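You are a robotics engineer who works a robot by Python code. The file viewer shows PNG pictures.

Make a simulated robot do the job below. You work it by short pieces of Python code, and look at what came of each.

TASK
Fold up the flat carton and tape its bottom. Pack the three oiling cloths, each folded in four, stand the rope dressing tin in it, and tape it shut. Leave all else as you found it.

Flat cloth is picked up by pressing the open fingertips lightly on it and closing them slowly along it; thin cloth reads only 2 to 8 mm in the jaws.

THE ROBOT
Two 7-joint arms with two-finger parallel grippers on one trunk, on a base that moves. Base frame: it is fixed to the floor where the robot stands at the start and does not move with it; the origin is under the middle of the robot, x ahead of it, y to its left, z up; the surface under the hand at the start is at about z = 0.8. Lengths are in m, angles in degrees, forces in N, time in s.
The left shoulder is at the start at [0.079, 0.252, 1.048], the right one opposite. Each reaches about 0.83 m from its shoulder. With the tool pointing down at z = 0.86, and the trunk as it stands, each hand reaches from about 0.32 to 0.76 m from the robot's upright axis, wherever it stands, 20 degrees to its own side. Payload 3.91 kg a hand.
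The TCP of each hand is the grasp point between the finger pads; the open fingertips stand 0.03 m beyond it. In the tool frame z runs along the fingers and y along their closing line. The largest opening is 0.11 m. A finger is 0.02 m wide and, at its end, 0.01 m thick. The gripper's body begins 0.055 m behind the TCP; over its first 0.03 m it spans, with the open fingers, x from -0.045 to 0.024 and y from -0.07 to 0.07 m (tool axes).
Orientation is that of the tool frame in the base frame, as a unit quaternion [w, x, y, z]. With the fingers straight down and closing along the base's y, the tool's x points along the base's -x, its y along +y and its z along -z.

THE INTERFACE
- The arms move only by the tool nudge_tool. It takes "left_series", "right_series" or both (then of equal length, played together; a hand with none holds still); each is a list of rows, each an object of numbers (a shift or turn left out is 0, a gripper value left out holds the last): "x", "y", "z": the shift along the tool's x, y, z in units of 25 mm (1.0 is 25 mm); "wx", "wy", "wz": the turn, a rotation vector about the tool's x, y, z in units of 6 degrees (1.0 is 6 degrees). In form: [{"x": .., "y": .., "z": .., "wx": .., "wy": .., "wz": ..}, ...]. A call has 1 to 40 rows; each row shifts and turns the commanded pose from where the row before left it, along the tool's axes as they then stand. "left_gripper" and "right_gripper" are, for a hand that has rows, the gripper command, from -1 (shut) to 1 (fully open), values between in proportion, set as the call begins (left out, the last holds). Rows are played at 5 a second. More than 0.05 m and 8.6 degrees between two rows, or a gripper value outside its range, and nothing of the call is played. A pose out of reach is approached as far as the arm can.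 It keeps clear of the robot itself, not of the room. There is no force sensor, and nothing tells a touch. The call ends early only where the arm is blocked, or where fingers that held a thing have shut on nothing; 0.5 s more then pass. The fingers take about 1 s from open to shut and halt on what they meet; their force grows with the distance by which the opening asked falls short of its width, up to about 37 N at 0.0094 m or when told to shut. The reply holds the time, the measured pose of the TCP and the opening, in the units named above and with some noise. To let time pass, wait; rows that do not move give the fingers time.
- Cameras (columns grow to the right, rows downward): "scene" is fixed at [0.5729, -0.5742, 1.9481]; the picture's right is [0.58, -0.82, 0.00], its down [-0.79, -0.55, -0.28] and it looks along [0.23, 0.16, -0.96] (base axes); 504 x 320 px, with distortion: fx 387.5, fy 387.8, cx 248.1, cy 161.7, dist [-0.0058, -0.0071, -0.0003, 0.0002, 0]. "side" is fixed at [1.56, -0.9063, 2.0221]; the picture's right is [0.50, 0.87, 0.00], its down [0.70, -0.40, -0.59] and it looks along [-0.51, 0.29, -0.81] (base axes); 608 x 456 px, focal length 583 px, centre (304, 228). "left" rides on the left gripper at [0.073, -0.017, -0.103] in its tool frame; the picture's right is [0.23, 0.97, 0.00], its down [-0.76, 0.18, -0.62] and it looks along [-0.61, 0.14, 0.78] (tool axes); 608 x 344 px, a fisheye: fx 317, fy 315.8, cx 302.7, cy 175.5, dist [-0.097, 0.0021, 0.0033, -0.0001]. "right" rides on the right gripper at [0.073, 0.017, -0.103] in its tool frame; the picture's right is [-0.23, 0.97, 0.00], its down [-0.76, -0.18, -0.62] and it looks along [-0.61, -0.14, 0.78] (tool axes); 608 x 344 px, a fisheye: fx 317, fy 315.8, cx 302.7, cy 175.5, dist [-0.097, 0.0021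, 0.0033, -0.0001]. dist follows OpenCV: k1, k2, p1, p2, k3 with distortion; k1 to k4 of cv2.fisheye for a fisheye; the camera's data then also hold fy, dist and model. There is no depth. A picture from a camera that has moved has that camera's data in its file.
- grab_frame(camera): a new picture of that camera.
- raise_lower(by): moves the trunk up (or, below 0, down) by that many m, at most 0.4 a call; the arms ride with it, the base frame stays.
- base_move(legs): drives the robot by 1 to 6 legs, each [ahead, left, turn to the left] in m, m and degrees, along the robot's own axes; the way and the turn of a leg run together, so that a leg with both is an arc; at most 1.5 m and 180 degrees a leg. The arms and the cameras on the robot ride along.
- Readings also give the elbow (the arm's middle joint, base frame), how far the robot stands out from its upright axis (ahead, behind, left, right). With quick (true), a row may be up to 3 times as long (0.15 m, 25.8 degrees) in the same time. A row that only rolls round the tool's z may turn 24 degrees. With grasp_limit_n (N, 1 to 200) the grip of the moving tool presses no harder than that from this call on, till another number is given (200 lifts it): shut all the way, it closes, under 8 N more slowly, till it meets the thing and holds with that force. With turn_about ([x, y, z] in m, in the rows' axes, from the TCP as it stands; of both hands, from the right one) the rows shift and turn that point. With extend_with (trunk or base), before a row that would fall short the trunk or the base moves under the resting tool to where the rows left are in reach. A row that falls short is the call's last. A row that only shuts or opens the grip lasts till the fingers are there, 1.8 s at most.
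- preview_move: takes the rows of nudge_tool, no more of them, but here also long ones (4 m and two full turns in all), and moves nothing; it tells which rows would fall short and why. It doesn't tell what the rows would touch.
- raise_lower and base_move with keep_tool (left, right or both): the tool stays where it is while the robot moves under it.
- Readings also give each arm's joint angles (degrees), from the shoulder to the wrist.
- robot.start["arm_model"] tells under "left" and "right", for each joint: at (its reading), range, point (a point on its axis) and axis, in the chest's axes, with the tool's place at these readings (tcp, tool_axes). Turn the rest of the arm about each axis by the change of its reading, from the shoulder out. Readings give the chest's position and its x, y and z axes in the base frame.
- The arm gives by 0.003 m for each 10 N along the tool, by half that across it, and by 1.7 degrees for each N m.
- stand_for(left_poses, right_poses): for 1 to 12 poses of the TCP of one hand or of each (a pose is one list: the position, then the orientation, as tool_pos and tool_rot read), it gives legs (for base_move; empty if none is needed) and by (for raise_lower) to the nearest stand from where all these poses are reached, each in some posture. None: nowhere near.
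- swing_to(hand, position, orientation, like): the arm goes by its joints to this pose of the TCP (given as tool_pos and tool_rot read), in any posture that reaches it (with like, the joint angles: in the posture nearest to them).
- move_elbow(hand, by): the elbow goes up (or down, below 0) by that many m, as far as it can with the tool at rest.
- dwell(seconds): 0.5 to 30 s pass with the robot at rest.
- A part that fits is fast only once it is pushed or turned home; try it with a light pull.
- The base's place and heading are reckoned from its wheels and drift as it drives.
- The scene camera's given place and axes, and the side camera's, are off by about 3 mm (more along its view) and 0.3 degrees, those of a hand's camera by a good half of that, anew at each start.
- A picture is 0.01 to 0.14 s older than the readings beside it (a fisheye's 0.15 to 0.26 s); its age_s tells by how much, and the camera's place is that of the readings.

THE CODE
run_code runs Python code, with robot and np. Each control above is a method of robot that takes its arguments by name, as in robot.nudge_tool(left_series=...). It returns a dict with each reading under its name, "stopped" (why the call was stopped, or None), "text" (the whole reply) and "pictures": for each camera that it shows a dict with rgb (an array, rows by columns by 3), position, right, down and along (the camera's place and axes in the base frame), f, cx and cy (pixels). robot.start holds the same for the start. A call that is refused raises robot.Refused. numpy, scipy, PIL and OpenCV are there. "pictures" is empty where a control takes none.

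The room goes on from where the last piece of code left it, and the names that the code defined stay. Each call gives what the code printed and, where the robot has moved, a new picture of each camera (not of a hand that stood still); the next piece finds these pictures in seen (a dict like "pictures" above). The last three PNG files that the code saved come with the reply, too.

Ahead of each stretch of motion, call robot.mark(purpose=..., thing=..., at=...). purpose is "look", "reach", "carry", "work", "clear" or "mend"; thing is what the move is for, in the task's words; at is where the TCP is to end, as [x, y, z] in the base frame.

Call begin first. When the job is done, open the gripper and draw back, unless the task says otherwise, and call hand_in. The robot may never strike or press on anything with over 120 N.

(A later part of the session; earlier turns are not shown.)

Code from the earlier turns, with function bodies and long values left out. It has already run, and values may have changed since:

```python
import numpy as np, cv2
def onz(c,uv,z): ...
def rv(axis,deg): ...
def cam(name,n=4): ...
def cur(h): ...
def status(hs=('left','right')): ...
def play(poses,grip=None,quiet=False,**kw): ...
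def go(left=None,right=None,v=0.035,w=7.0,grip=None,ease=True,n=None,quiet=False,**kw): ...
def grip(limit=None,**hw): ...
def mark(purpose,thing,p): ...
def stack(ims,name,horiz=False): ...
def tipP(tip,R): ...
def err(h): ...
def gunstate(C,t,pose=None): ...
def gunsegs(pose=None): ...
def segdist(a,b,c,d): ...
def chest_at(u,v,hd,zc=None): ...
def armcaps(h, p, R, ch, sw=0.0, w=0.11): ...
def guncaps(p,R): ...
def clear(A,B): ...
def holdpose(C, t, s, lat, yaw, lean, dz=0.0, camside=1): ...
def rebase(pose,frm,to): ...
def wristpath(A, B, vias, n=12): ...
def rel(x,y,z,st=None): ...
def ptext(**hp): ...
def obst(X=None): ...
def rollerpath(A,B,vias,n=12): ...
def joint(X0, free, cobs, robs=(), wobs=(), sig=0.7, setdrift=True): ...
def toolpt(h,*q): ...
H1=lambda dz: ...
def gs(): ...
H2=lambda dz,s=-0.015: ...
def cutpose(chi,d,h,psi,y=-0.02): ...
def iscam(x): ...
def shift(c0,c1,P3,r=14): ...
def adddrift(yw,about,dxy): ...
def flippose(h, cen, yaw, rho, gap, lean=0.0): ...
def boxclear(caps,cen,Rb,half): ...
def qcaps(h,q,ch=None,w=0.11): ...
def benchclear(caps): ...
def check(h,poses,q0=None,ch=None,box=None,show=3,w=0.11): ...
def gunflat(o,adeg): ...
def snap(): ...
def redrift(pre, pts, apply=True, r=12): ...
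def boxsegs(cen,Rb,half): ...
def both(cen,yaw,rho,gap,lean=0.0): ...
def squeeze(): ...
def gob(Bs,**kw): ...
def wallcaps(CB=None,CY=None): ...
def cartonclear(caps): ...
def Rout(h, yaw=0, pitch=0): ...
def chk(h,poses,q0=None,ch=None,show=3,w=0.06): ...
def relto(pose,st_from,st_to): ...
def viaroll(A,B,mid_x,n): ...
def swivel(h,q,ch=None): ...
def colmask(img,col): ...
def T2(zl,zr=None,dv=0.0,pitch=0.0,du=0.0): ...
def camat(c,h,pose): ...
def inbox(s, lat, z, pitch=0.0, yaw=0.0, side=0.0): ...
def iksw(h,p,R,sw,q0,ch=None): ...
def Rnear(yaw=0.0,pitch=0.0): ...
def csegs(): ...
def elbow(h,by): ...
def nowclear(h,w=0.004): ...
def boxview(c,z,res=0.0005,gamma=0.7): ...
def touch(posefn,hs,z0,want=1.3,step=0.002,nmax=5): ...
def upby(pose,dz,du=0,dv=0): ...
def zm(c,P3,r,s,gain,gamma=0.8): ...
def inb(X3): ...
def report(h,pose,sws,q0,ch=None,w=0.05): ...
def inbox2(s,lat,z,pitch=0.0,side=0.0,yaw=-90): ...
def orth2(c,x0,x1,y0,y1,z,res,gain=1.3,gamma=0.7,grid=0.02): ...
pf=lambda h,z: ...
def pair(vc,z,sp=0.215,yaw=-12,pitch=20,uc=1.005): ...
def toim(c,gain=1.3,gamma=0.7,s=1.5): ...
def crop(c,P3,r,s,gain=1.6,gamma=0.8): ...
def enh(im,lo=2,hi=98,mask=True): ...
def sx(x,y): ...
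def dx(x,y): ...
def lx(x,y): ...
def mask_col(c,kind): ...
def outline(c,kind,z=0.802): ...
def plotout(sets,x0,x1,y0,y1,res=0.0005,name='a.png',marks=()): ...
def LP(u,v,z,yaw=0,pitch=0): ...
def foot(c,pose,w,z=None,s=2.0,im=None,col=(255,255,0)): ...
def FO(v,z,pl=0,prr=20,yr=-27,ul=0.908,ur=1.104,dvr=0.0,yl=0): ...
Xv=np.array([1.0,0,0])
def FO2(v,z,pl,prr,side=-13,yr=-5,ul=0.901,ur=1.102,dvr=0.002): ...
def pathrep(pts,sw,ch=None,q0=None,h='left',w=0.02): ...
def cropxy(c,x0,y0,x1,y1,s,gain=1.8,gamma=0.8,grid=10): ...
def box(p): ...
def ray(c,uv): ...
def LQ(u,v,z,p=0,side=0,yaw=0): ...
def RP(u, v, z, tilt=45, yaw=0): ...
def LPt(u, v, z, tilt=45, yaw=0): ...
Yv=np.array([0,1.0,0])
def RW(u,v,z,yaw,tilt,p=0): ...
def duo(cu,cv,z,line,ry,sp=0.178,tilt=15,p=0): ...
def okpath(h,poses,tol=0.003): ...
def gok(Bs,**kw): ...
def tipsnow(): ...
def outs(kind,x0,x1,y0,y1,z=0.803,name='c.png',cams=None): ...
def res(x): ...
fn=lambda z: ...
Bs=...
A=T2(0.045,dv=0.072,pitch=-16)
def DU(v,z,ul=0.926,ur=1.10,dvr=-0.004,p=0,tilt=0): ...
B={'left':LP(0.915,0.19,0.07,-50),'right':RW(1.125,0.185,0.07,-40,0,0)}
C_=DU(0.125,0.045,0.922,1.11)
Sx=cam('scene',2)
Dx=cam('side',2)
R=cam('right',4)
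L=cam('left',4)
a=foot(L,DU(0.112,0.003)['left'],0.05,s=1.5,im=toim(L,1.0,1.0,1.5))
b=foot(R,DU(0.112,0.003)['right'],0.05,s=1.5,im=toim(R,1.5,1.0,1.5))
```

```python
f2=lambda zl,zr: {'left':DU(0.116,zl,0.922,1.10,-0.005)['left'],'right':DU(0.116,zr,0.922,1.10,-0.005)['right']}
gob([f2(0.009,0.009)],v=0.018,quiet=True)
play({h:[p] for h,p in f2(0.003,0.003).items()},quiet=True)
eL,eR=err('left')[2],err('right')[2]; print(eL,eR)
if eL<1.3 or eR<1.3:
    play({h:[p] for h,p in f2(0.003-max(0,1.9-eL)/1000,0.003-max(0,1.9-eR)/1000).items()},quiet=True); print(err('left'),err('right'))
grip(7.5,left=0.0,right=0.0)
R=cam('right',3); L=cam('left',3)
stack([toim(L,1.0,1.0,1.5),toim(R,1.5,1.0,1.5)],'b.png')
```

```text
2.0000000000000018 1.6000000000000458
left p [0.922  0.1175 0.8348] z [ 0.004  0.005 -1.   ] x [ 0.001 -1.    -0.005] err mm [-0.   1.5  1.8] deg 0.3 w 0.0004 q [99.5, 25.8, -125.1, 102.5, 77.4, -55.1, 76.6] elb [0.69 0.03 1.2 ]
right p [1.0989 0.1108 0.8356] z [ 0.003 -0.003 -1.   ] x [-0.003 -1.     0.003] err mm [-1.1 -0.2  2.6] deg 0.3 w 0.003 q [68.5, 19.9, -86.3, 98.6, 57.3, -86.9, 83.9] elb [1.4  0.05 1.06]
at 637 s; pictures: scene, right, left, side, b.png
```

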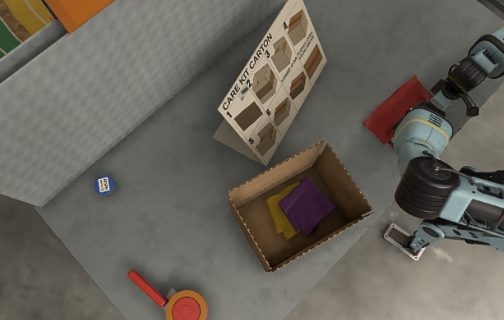

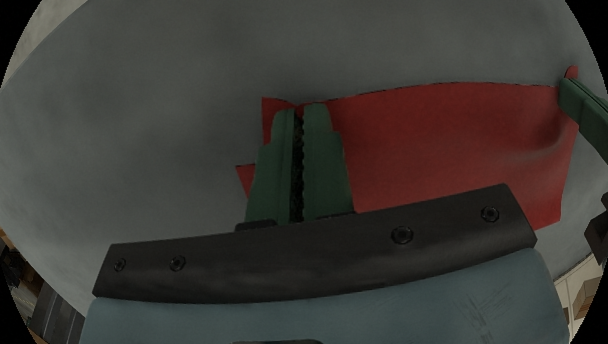

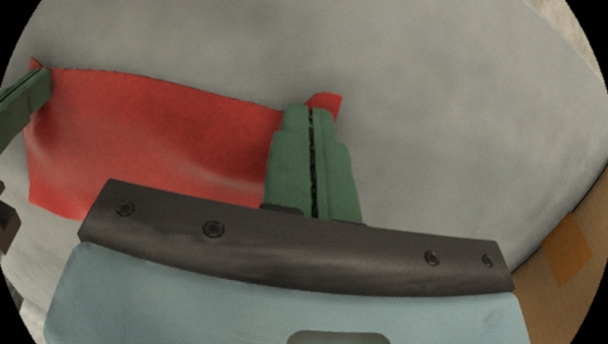

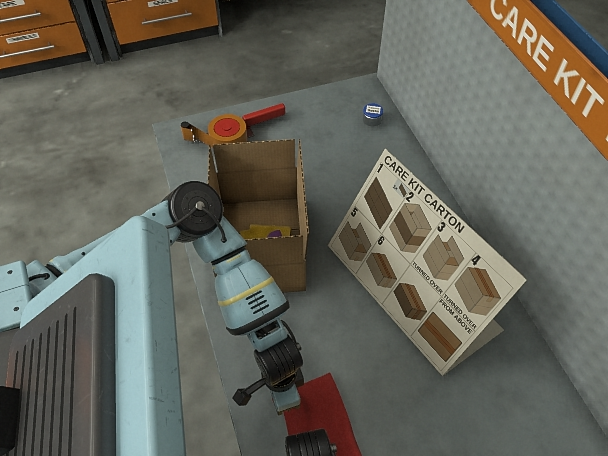

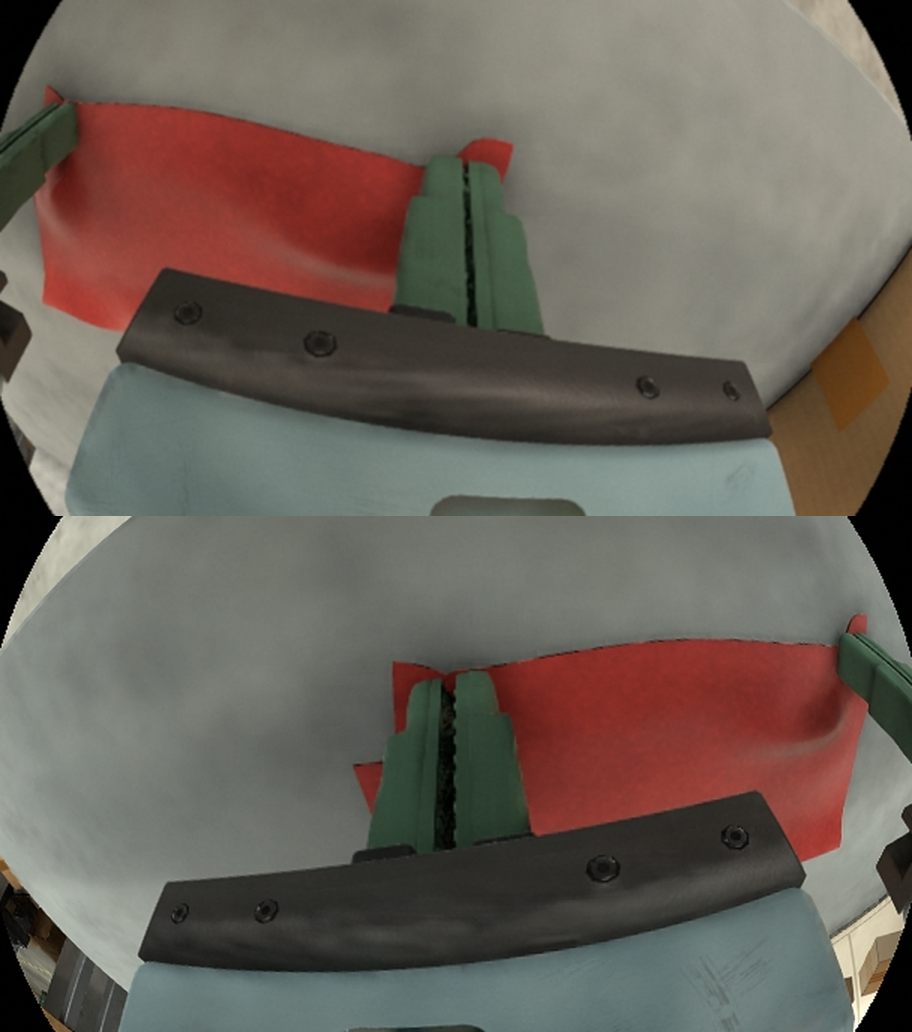

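```python
go(left=[DU(0.118,0.022,0.925)['left']],v=0.012,quiet=True)
grip(200,left=0.056)
L=cam('left',4); R=cam('right',3)
a=foot(L,DU(0.119,0.003,0.935)['left'],0.056,s=1.8,im=toim(L,1.0,1.0,1.8)); a.save('b.png')
outs('red',0.84,1.2,0.04,0.3,0.805,cams=(None,None,L,R))
```

```text
left p [0.9248 0.119  0.8524] z [ 0.004  0.005 -1.   ] x [ 0.001 -1.    -0.005] err mm [-0.2  1.   0.4] deg 0.3 w 0.0559 q [101.2, 26.4, -123.9, 104.1, 78.8, -56.7, 76.5] elb [0.68 0.03 1.21]
at 639 s; pictures: scene, left, side, b.png, c.png
```

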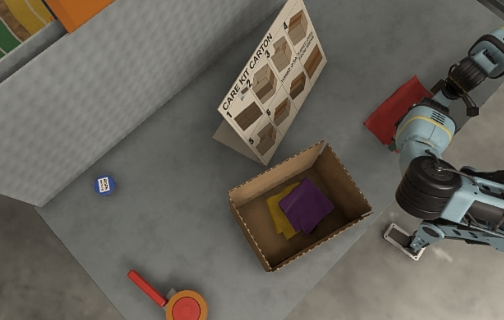

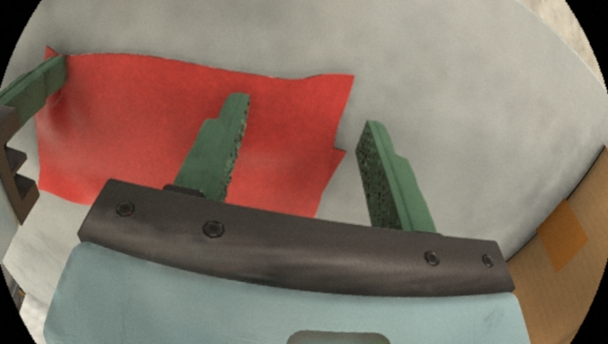

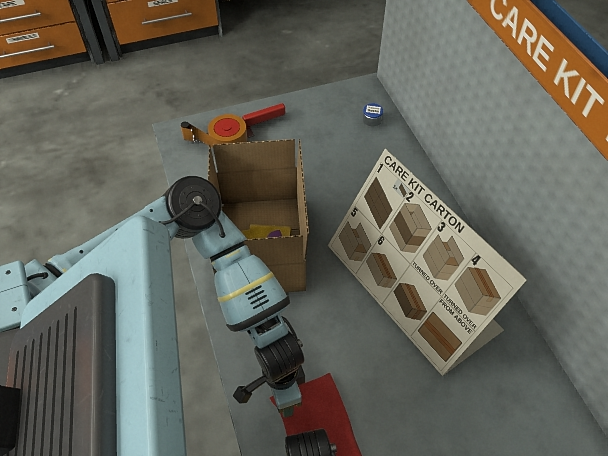

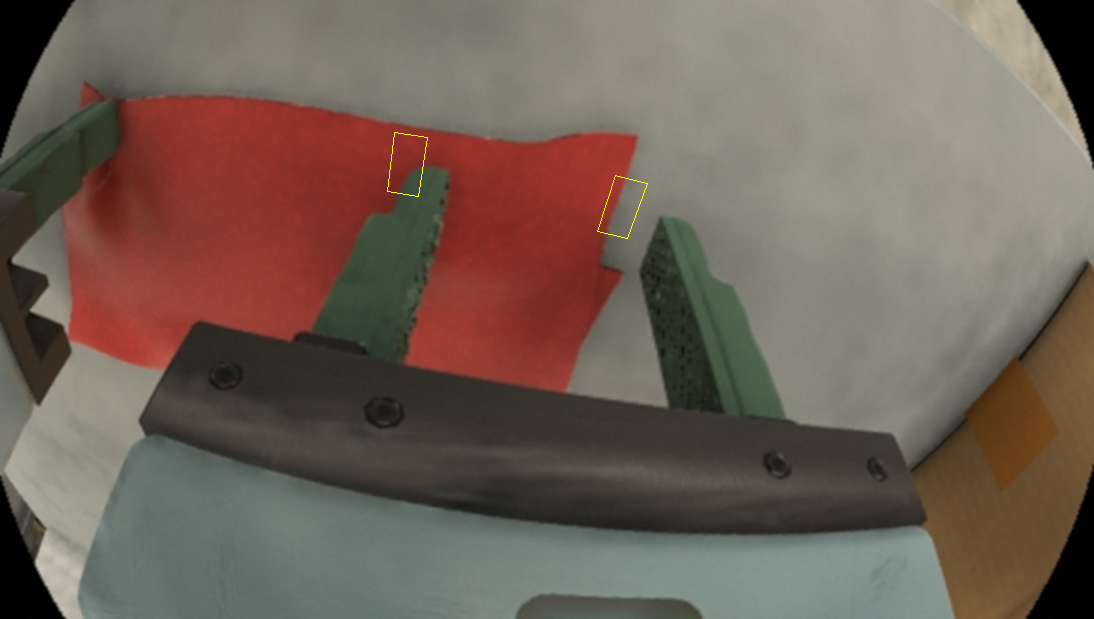

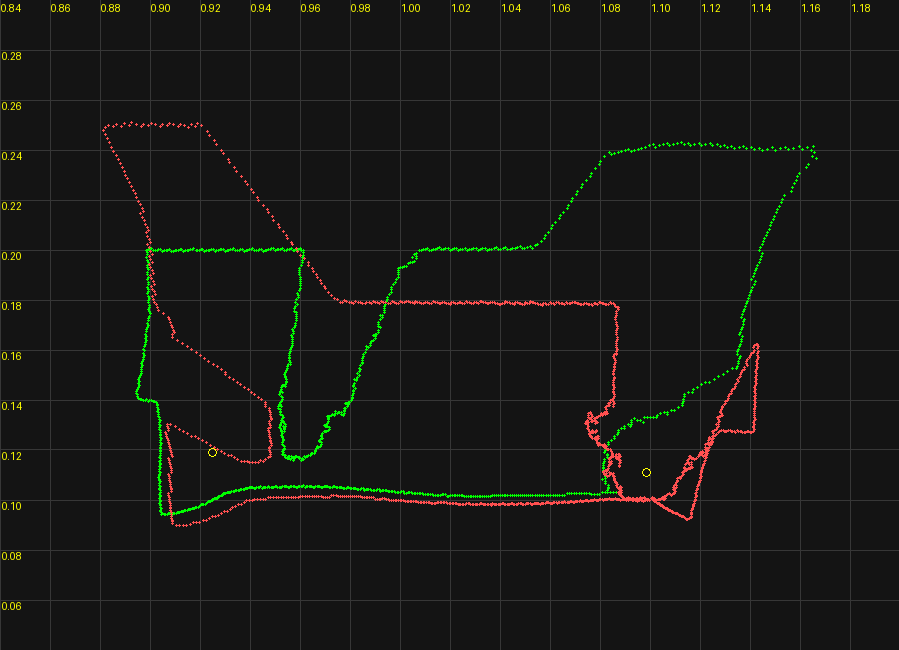

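```python
fl=lambda z: DU(0.118,z,0.946)['left']
go(left=[fl(0.014),fl(0.008)],v=0.015,quiet=True)
go(left=[fl(0.002)],n=1)
grip(7.8,left=0.0)
L=cam('left',3); toim(L,1.0,1.0,1.5).save('b.png')
```

```text
left p [0.9461 0.1192 0.8351] z [ 0.004  0.005 -1.   ] x [ 0.002 -1.    -0.005] err mm [0.1 1.2 3.1] deg 0.4 w 0.0562 q [98.9, 22.3, -124.1, 100.9, 77.9, -55.8, 78.5] elb [0.71 0.04 1.2 ]
left p [0.9478 0.12   0.835 ] z [ 0.01   0.002 -1.   ] x [-0.001 -1.    -0.002] err mm [1.8 2.  3. ] deg 0.6 w 0.0129 q [98.7, 22.3, -123.7, 100.6, 78.3, -55.9, 77.9] elb [0.71 0.04 1.2 ]
at 645 s; pictures: scene, left, side, b.png
```

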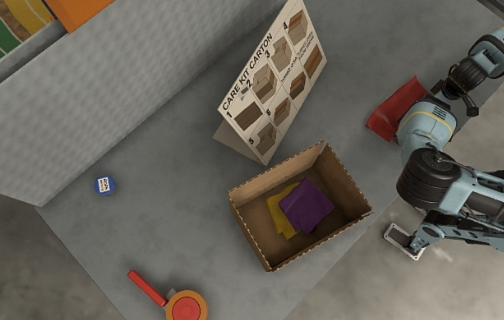

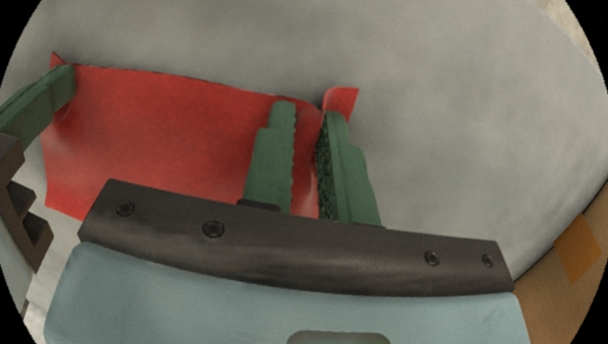

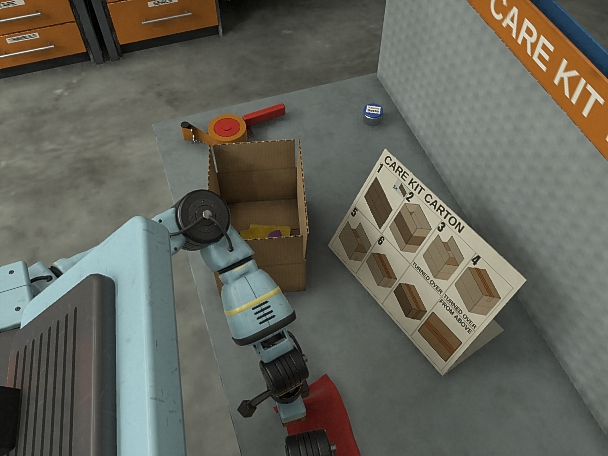

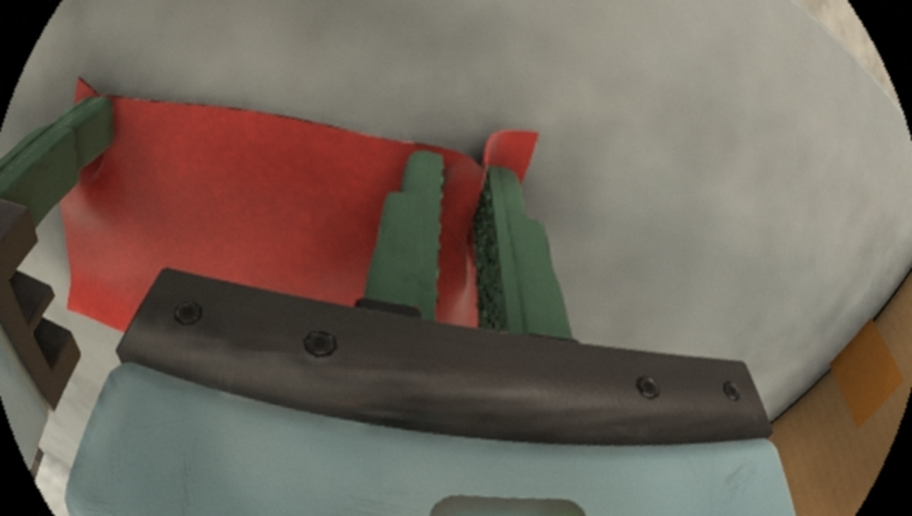

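```python
pl,Rl=cur('left'); pr,Rr=cur('right')
play({'left':[(pl+np.array([0.002,0,0.0008]),Rl)]*3,'right':[(pr+np.array([-0.004,0,0.002]),Rr)]*3},grip={'left':0.0,'right':0.0},grasp_limit_n=200)
L=cam('left',3); toim(L,1.0,1.0,1.5).save('b.png')
```

```text
left p [0.9487 0.1197 0.8353] z [ 0.01  -0.001 -1.   ] x [-0.003 -1.     0.001] err mm [0.7 1.7 2.5] deg 0.6 w 0.0072 q [98.6, 22.2, -123.5, 100.6, 78.4, -56.0, 77.7] elb [0.71 0.04 1.2 ]
right p [1.094  0.1108 0.8359] z [ 0.002 -0.001 -1.   ] x [-0.003 -1.     0.001] err mm [-2.  -0.2  0.9] deg 0.2 w 0.0 q [68.6, 19.3, -86.2, 98.2, 57.2, -87.0, 84.0] elb [1.4  0.05 1.06]
at 645 s; pictures: scene, right, left, side, b.png
```

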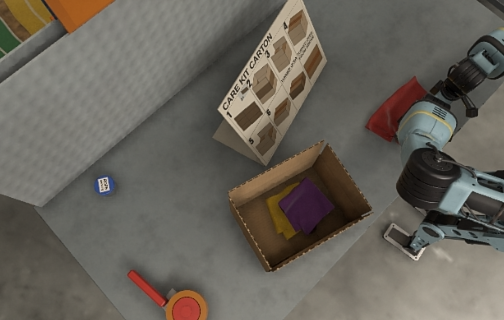

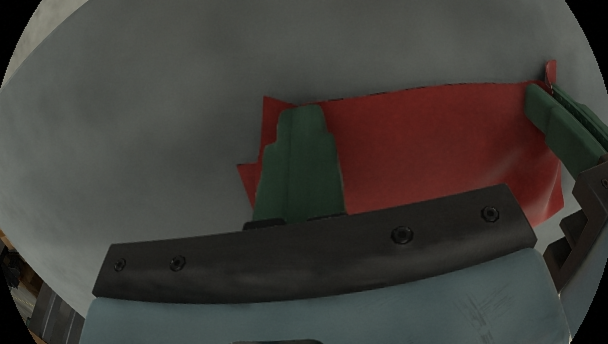

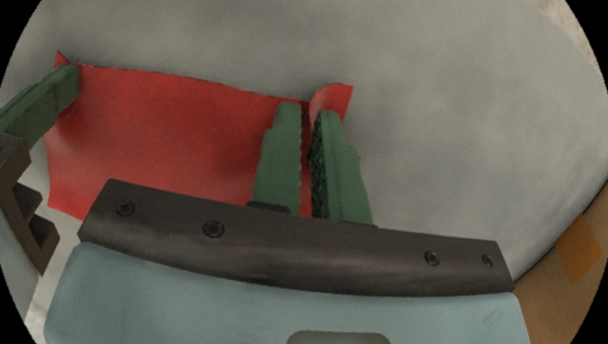

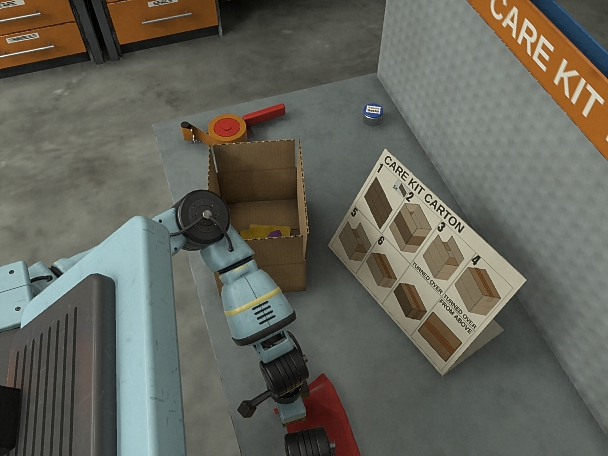

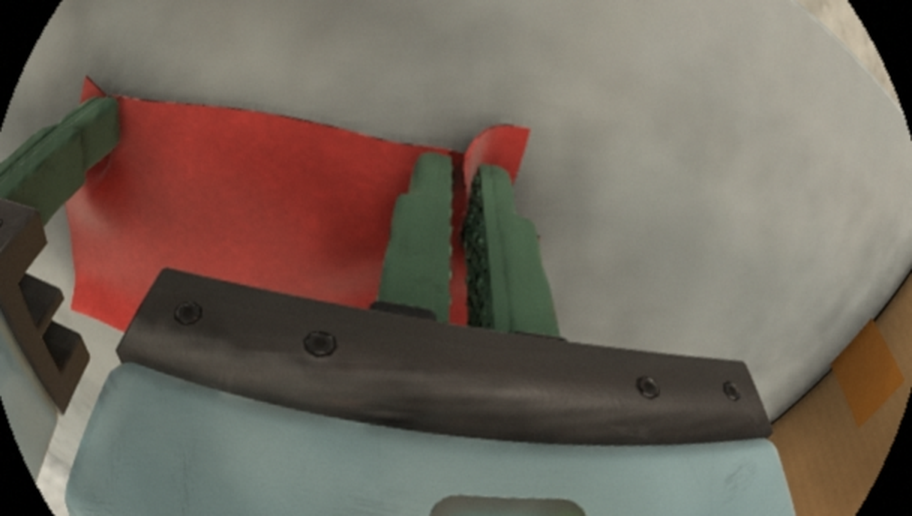

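```python
ok=go(left=[DU(0.12,0.022,0.952)['left']],right=[DU(0.116,0.022,0.95,1.094,-0.005)['right']],v=0.01,quiet=True)
grip(200,right=0.05)
L=cam('left',3); R=cam('right',3)
stack([toim(L,1.0,1.0,1.5),toim(R,1.5,1.0,1.5)],'b.png')
outs('red',0.84,1.2,0.04,0.3,0.805,cams=(None,None,L,R))
status()
```

```text
right p [1.0929 0.111  0.8523] z [ 0.003 -0.003 -1.   ] x [-0.003 -1.     0.003] err mm [-1.1 -0.   0.3] deg 0.3 w 0.0505 q [69.7, 19.3, -85.2, 99.9, 58.3, -89.1, 84.9] elb [1.39 0.06 1.06]
left p [0.9517 0.1212 0.8523] z [ 0.006 -0.002 -1.   ] x [-0.001 -1.     0.002] err mm [-0.3  1.2  0.3] deg 0.4 w 0.0027 q [100.3, 22.5, -122.3, 102.0, 79.9, -57.8, 77.8] elb [0.7  0.04 1.21]
right p [1.0929 0.111  0.8523] z [ 0.003 -0.003 -1.   ] x [-0.003 -1.     0.003] err mm [-1.1 -0.   0.3] deg 0.3 w 0.0505 q [69.7, 19.3, -85.2, 99.9, 58.3, -89.1, 84.9] elb [1.39 0.06 1.06]
at 647 s; pictures: scene, right, left, side, b.png, c.png
```

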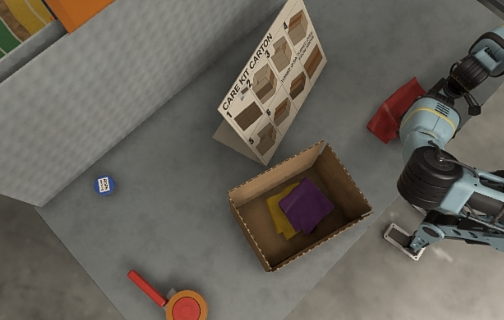

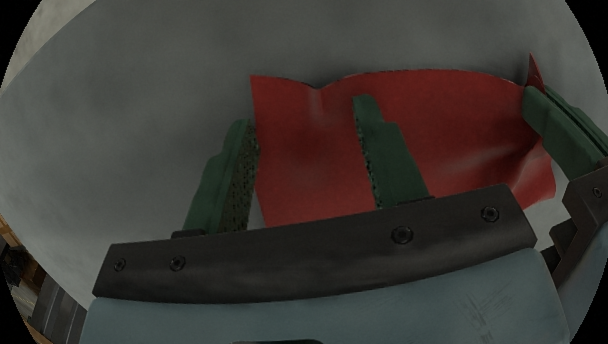

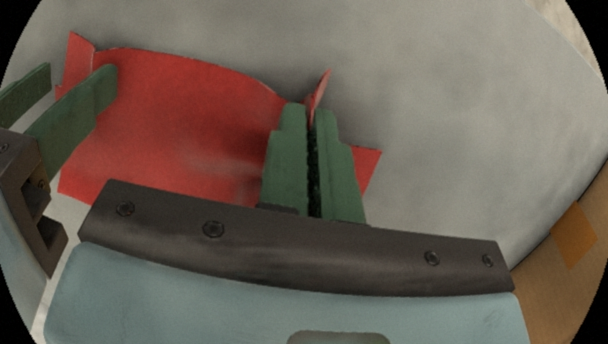

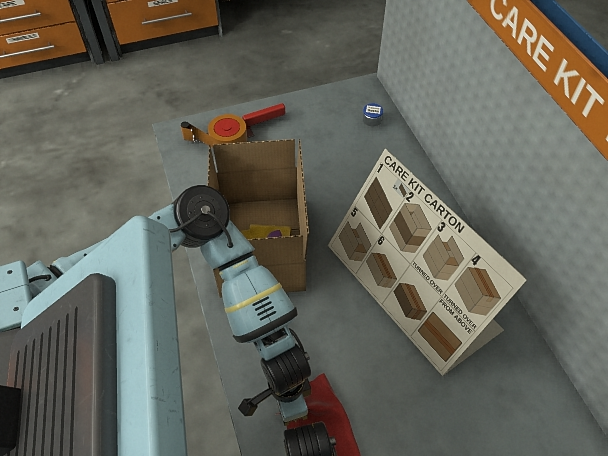

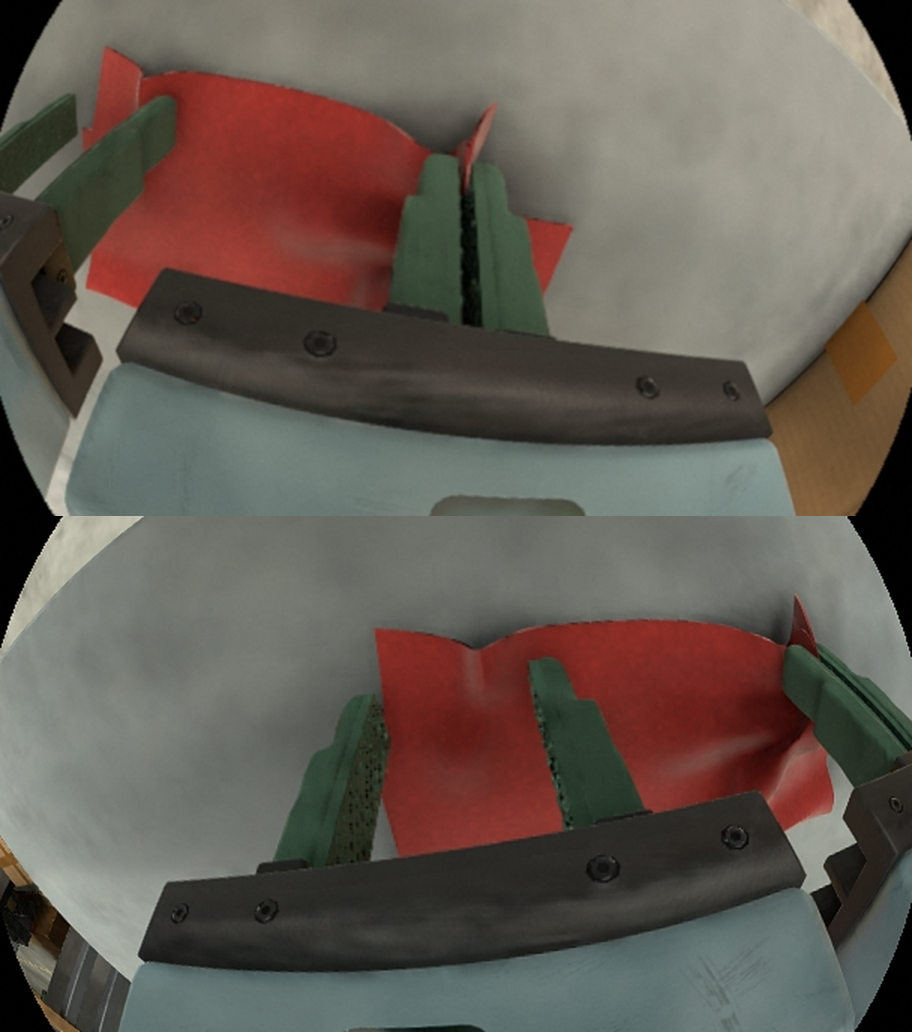

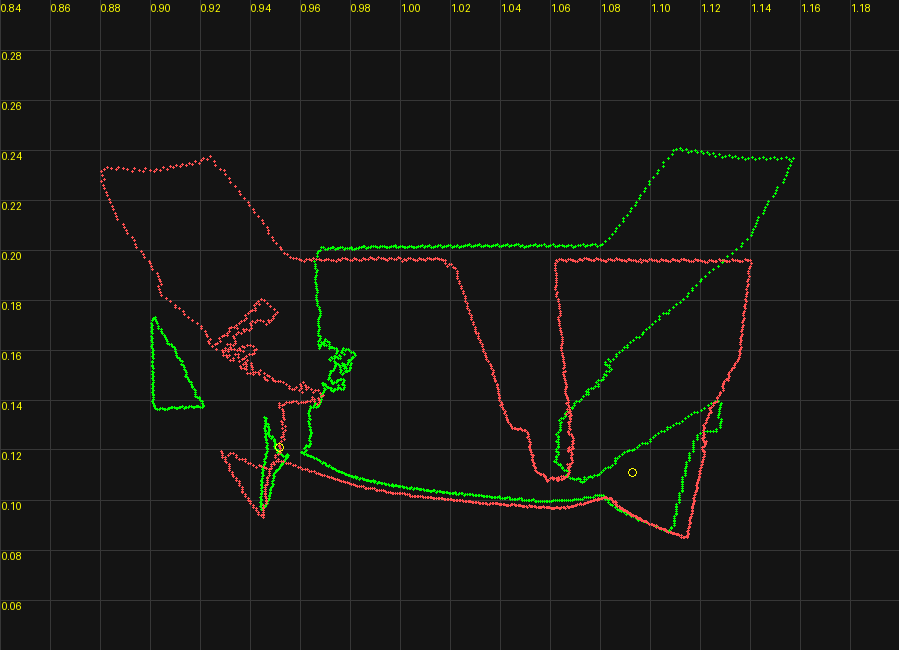

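```python
lp=lambda u,v,z,tilt=20,p=0: tipP(np.array([u,v,0.8+z]),rv(Xv,p)@rv(Yv,-tilt)@Rnear(0,0))
rp=lambda u,v,z,tilt=0,p=0: tipP(np.array([u,v,0.8+z]),rv(Xv,p)@rv(Yv,tilt)@Rout('right',-90,0))
ok=go(left=[lp(0.958,0.119,0.02,18)],right=[rp(1.088,0.11,0.009)],v=0.012,quiet=True)
play({'left':[lp(0.968,0.118,0.018,22)],'right':[rp(1.086,0.11,0.003)]})
grip(7.8,right=0.0)
L=cam('left',3); R=cam('right',3)
stack([toim(L,1.0,1.0,1.5),toim(R,1.5,1.0,1.5)],'b.png')
```

```text
left p [0.9563 0.1192 0.8456] z [ 0.374 -0.002 -0.928] x [ 0.002 -1.     0.002] err mm [-0.5  1.2 -0.2] deg 0.2 w 0.0027 q [93.8, 33.9, -117.7, 102.9, 85.2, -40.2, 62.7] elb [0.65 0.   1.18]
right p [1.0847 0.1102 0.8347] z [ 0.001  0.002 -1.   ] x [-0.003 -1.    -0.002] err mm [-1.3  0.2  1.7] deg 0.2 w 0.0505 q [68.2, 17.6, -86.1, 96.9, 56.6, -87.3, 84.2] elb [1.39 0.05 1.06]
right p [1.0846 0.1098 0.8346] z [ 0.003  0.003 -1.   ] x [-0.001 -1.    -0.003] err mm [-1.4 -0.2  1.6] deg 0.2 w 0.0027 q [69.1, 17.7, -87.2, 97.0, 57.1, -86.6, 84.7] elb [1.39 0.06 1.06]
at 653 s; pictures: scene, right, left, side, b.png
```

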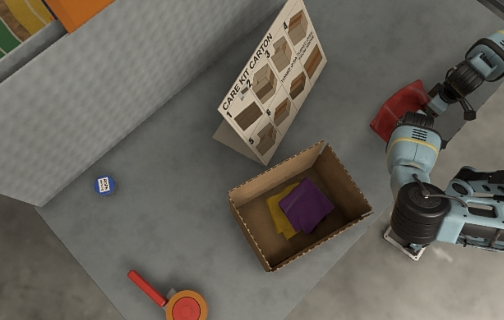

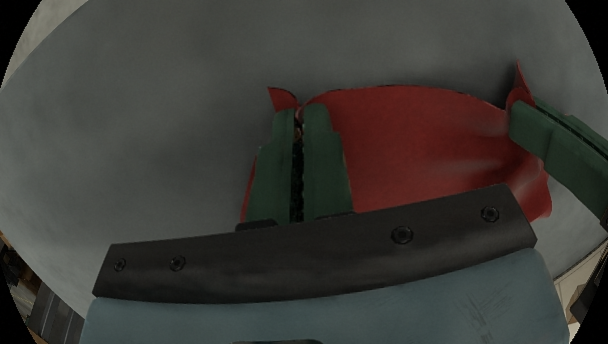

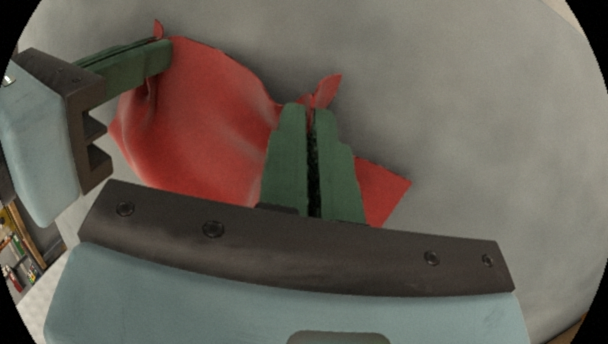

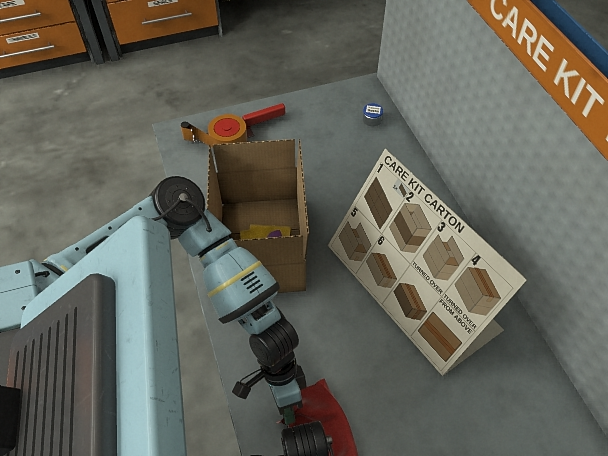

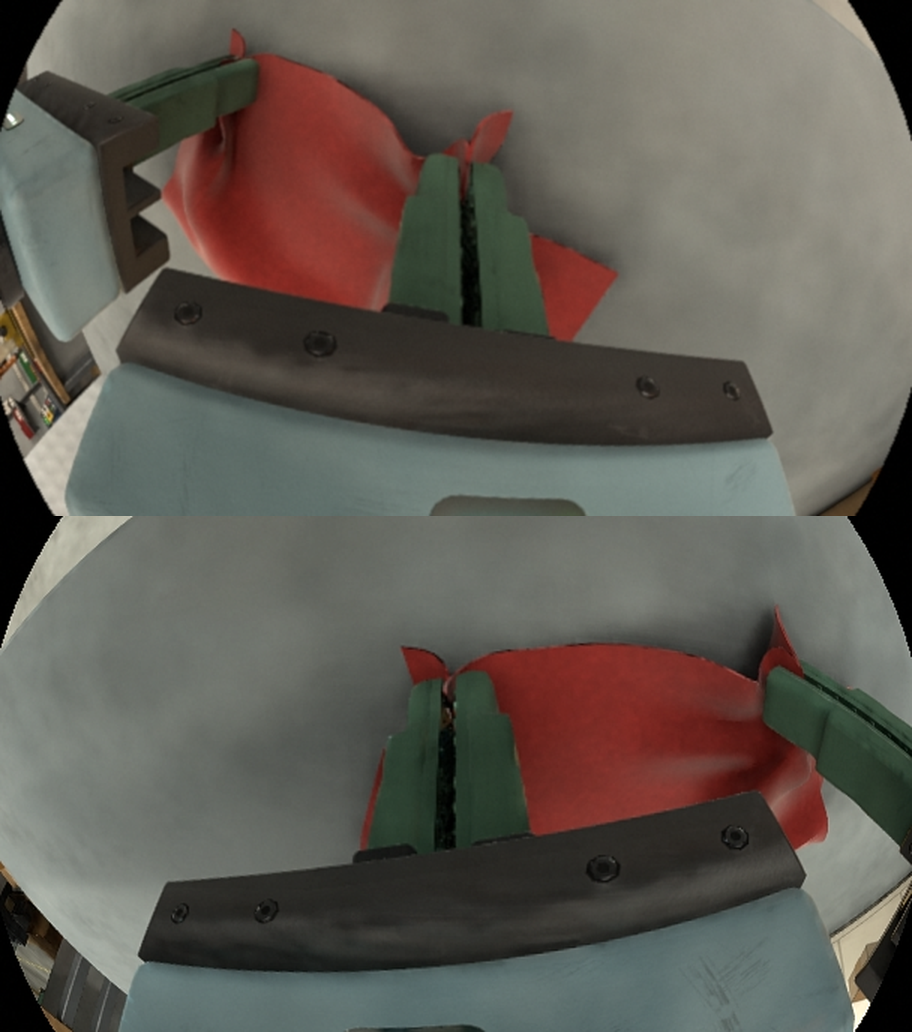

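```python
def DV(v,z,ul=0.958,ur=1.083,tl=12,tr=8,p=0,dvr=-0.008): return {'left':lp(ul,v,z,tl,p),'right':rp(ur,v+dvr,z,tr,p)}
Bs=[DV(0.125,0.03,0.963,1.085,18,3),DV(0.145,0.06,0.96,1.084,14,7),DV(0.185,0.083)]
mark('mend','red oiling cloth',Bs[-1]['left'][0])
ok=gok(Bs,v=0.014)
Sx=cam('scene',2); Dx=cam('side',2); L=cam('left',3); R=cam('right',3)
stack([toim(L,1.0,1.0,1.5),toim(R,1.5,1.0,1.5)],'b.png')
stack([crop(Sx,[1.02,0.18,0.81],70,5,1.6),crop(Dx,[0.98,0.18,0.81],80,4.5,1.6)],'a.png',True)
outs('red',0.84,1.2,0.04,0.3,0.805)
```

```text
left p [0.9522 0.1865 0.912 ] z [ 0.209  0.004 -0.978] x [ 0.002 -1.    -0.003] err mm [ 0.4  1.5 -0.3] deg 0.2 w 0.0027 q [102.6, 27.6, -114.4, 94.2, 94.6, -55.0, 58.8] elb [0.68 0.03 1.23]
right p [1.0862 0.1774 0.9128] z [-0.129 -0.001 -0.992] x [-0.005 -1.     0.001] err mm [-1.   0.4  0.1] deg 0.7 w 0.003 q [75.0, 20.5, -77.6, 94.3, 66.2, -86.5, 75.4] elb [1.4  0.07 1.09]
at 655 s; pictures: scene, right, left, side, b.png, a.png, c.png
```

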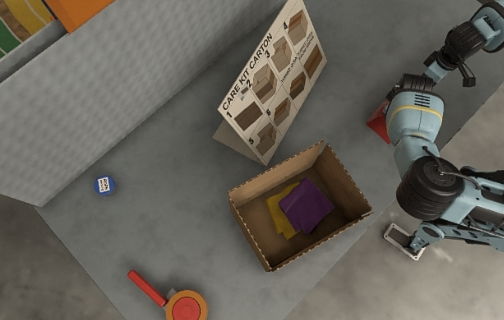

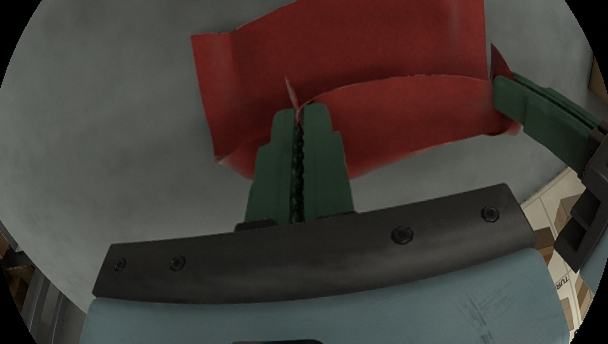

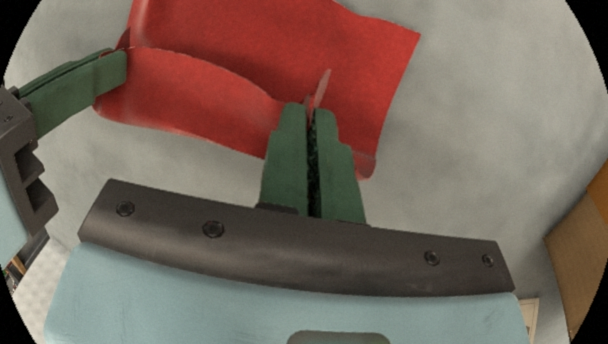

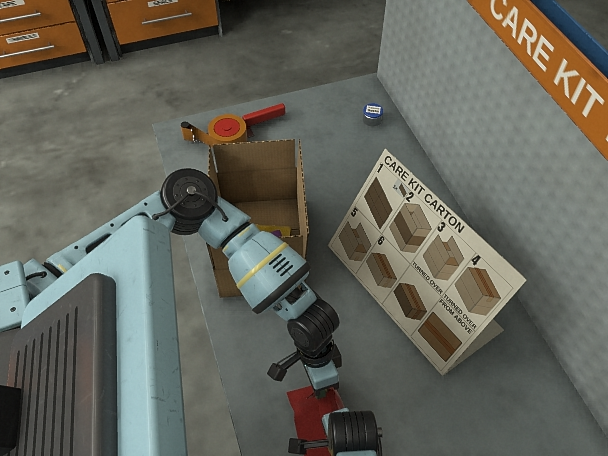

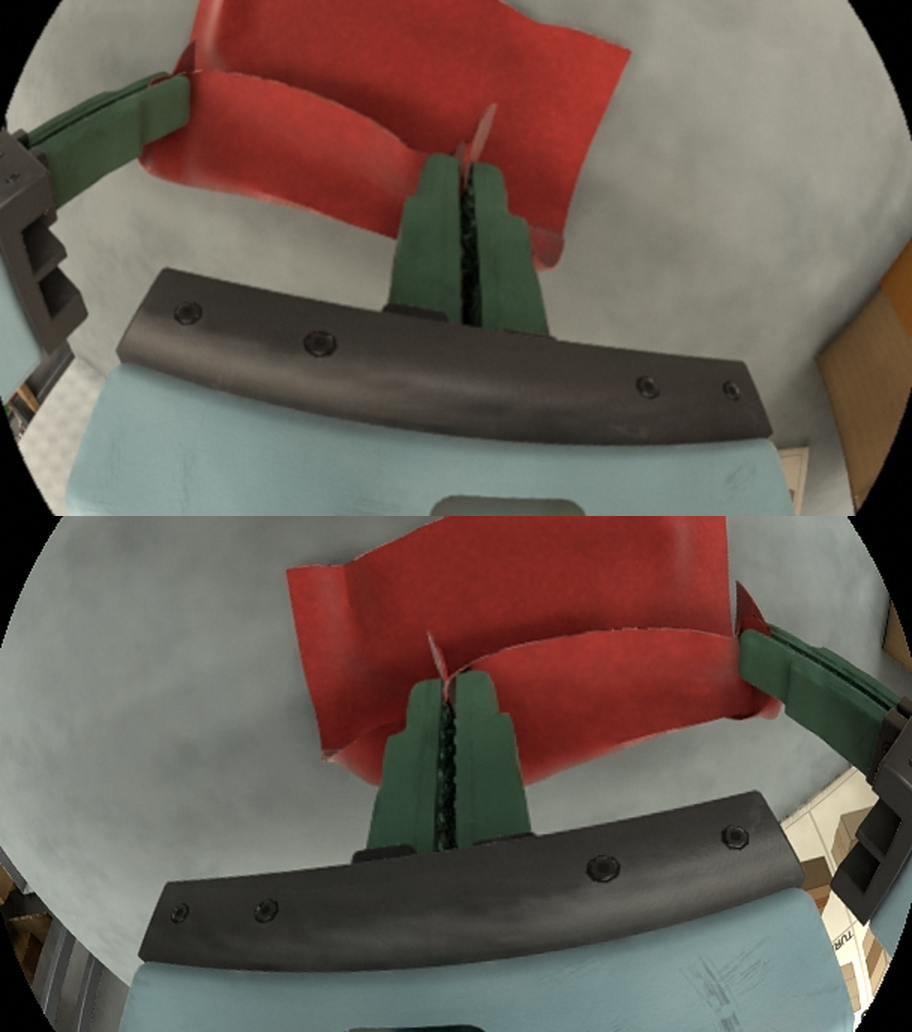

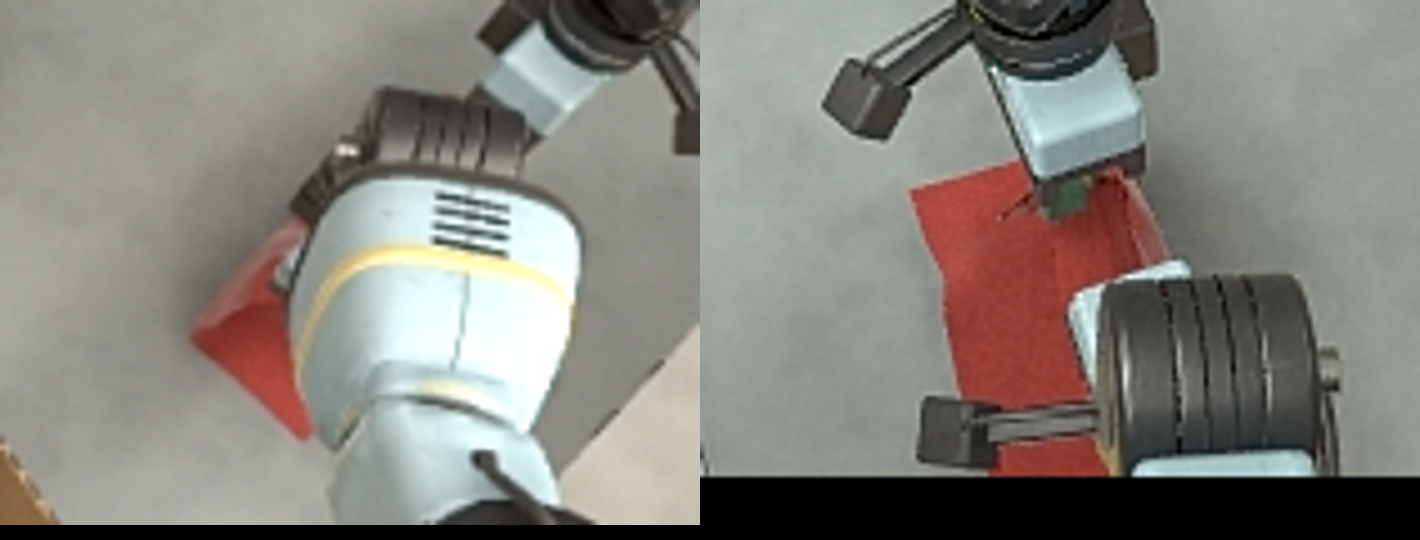

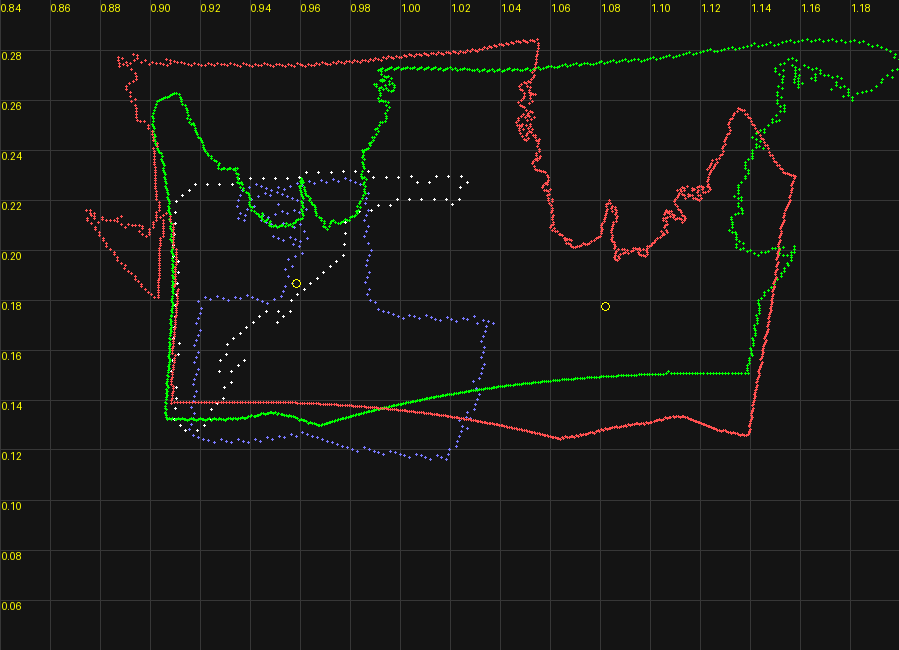

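```python
Bs=[DV(0.215,0.10,0.962,1.087),DV(0.245,0.098,0.963,1.088),DV(0.21,0.078,0.962,1.087),DV(0.175,0.05,0.961,1.086)]
ok=gok(Bs,v=0.014)
Sx=cam('scene',2); Dx=cam('side',2); L=cam('left',3); R=cam('right',3)
stack([toim(L,1.0,1.0,1.5),toim(R,1.5,1.0,1.5)],'b.png')
stack([crop(Sx,[1.02,0.18,0.81],70,5,1.6),crop(Dx,[0.98,0.18,0.81],80,4.5,1.6)],'a.png',True)
outs('red',0.84,1.2,0.04,0.3,0.805)
```

```text
left p [0.9542 0.1767 0.8788] z [ 0.21   0.005 -0.978] x [ 0.002 -1.    -0.005] err mm [-0.5  1.7 -0.5] deg 0.3 w 0.0027 q [99.6, 26.5, -116.6, 93.6, 91.5, -51.4, 60.4] elb [0.68 0.03 1.21]
right p [1.0893 0.1671 0.8797] z [-0.129 -0.001 -0.992] x [-0.005 -1.     0.001] err mm [-0.8  0.1 -0. ] deg 0.7 w 0.003 q [72.0, 21.0, -79.8, 94.0, 63.5, -83.1, 75.6] elb [1.4  0.06 1.08]
at 658 s; pictures: scene, right, left, side, b.png, a.png, c.png
```

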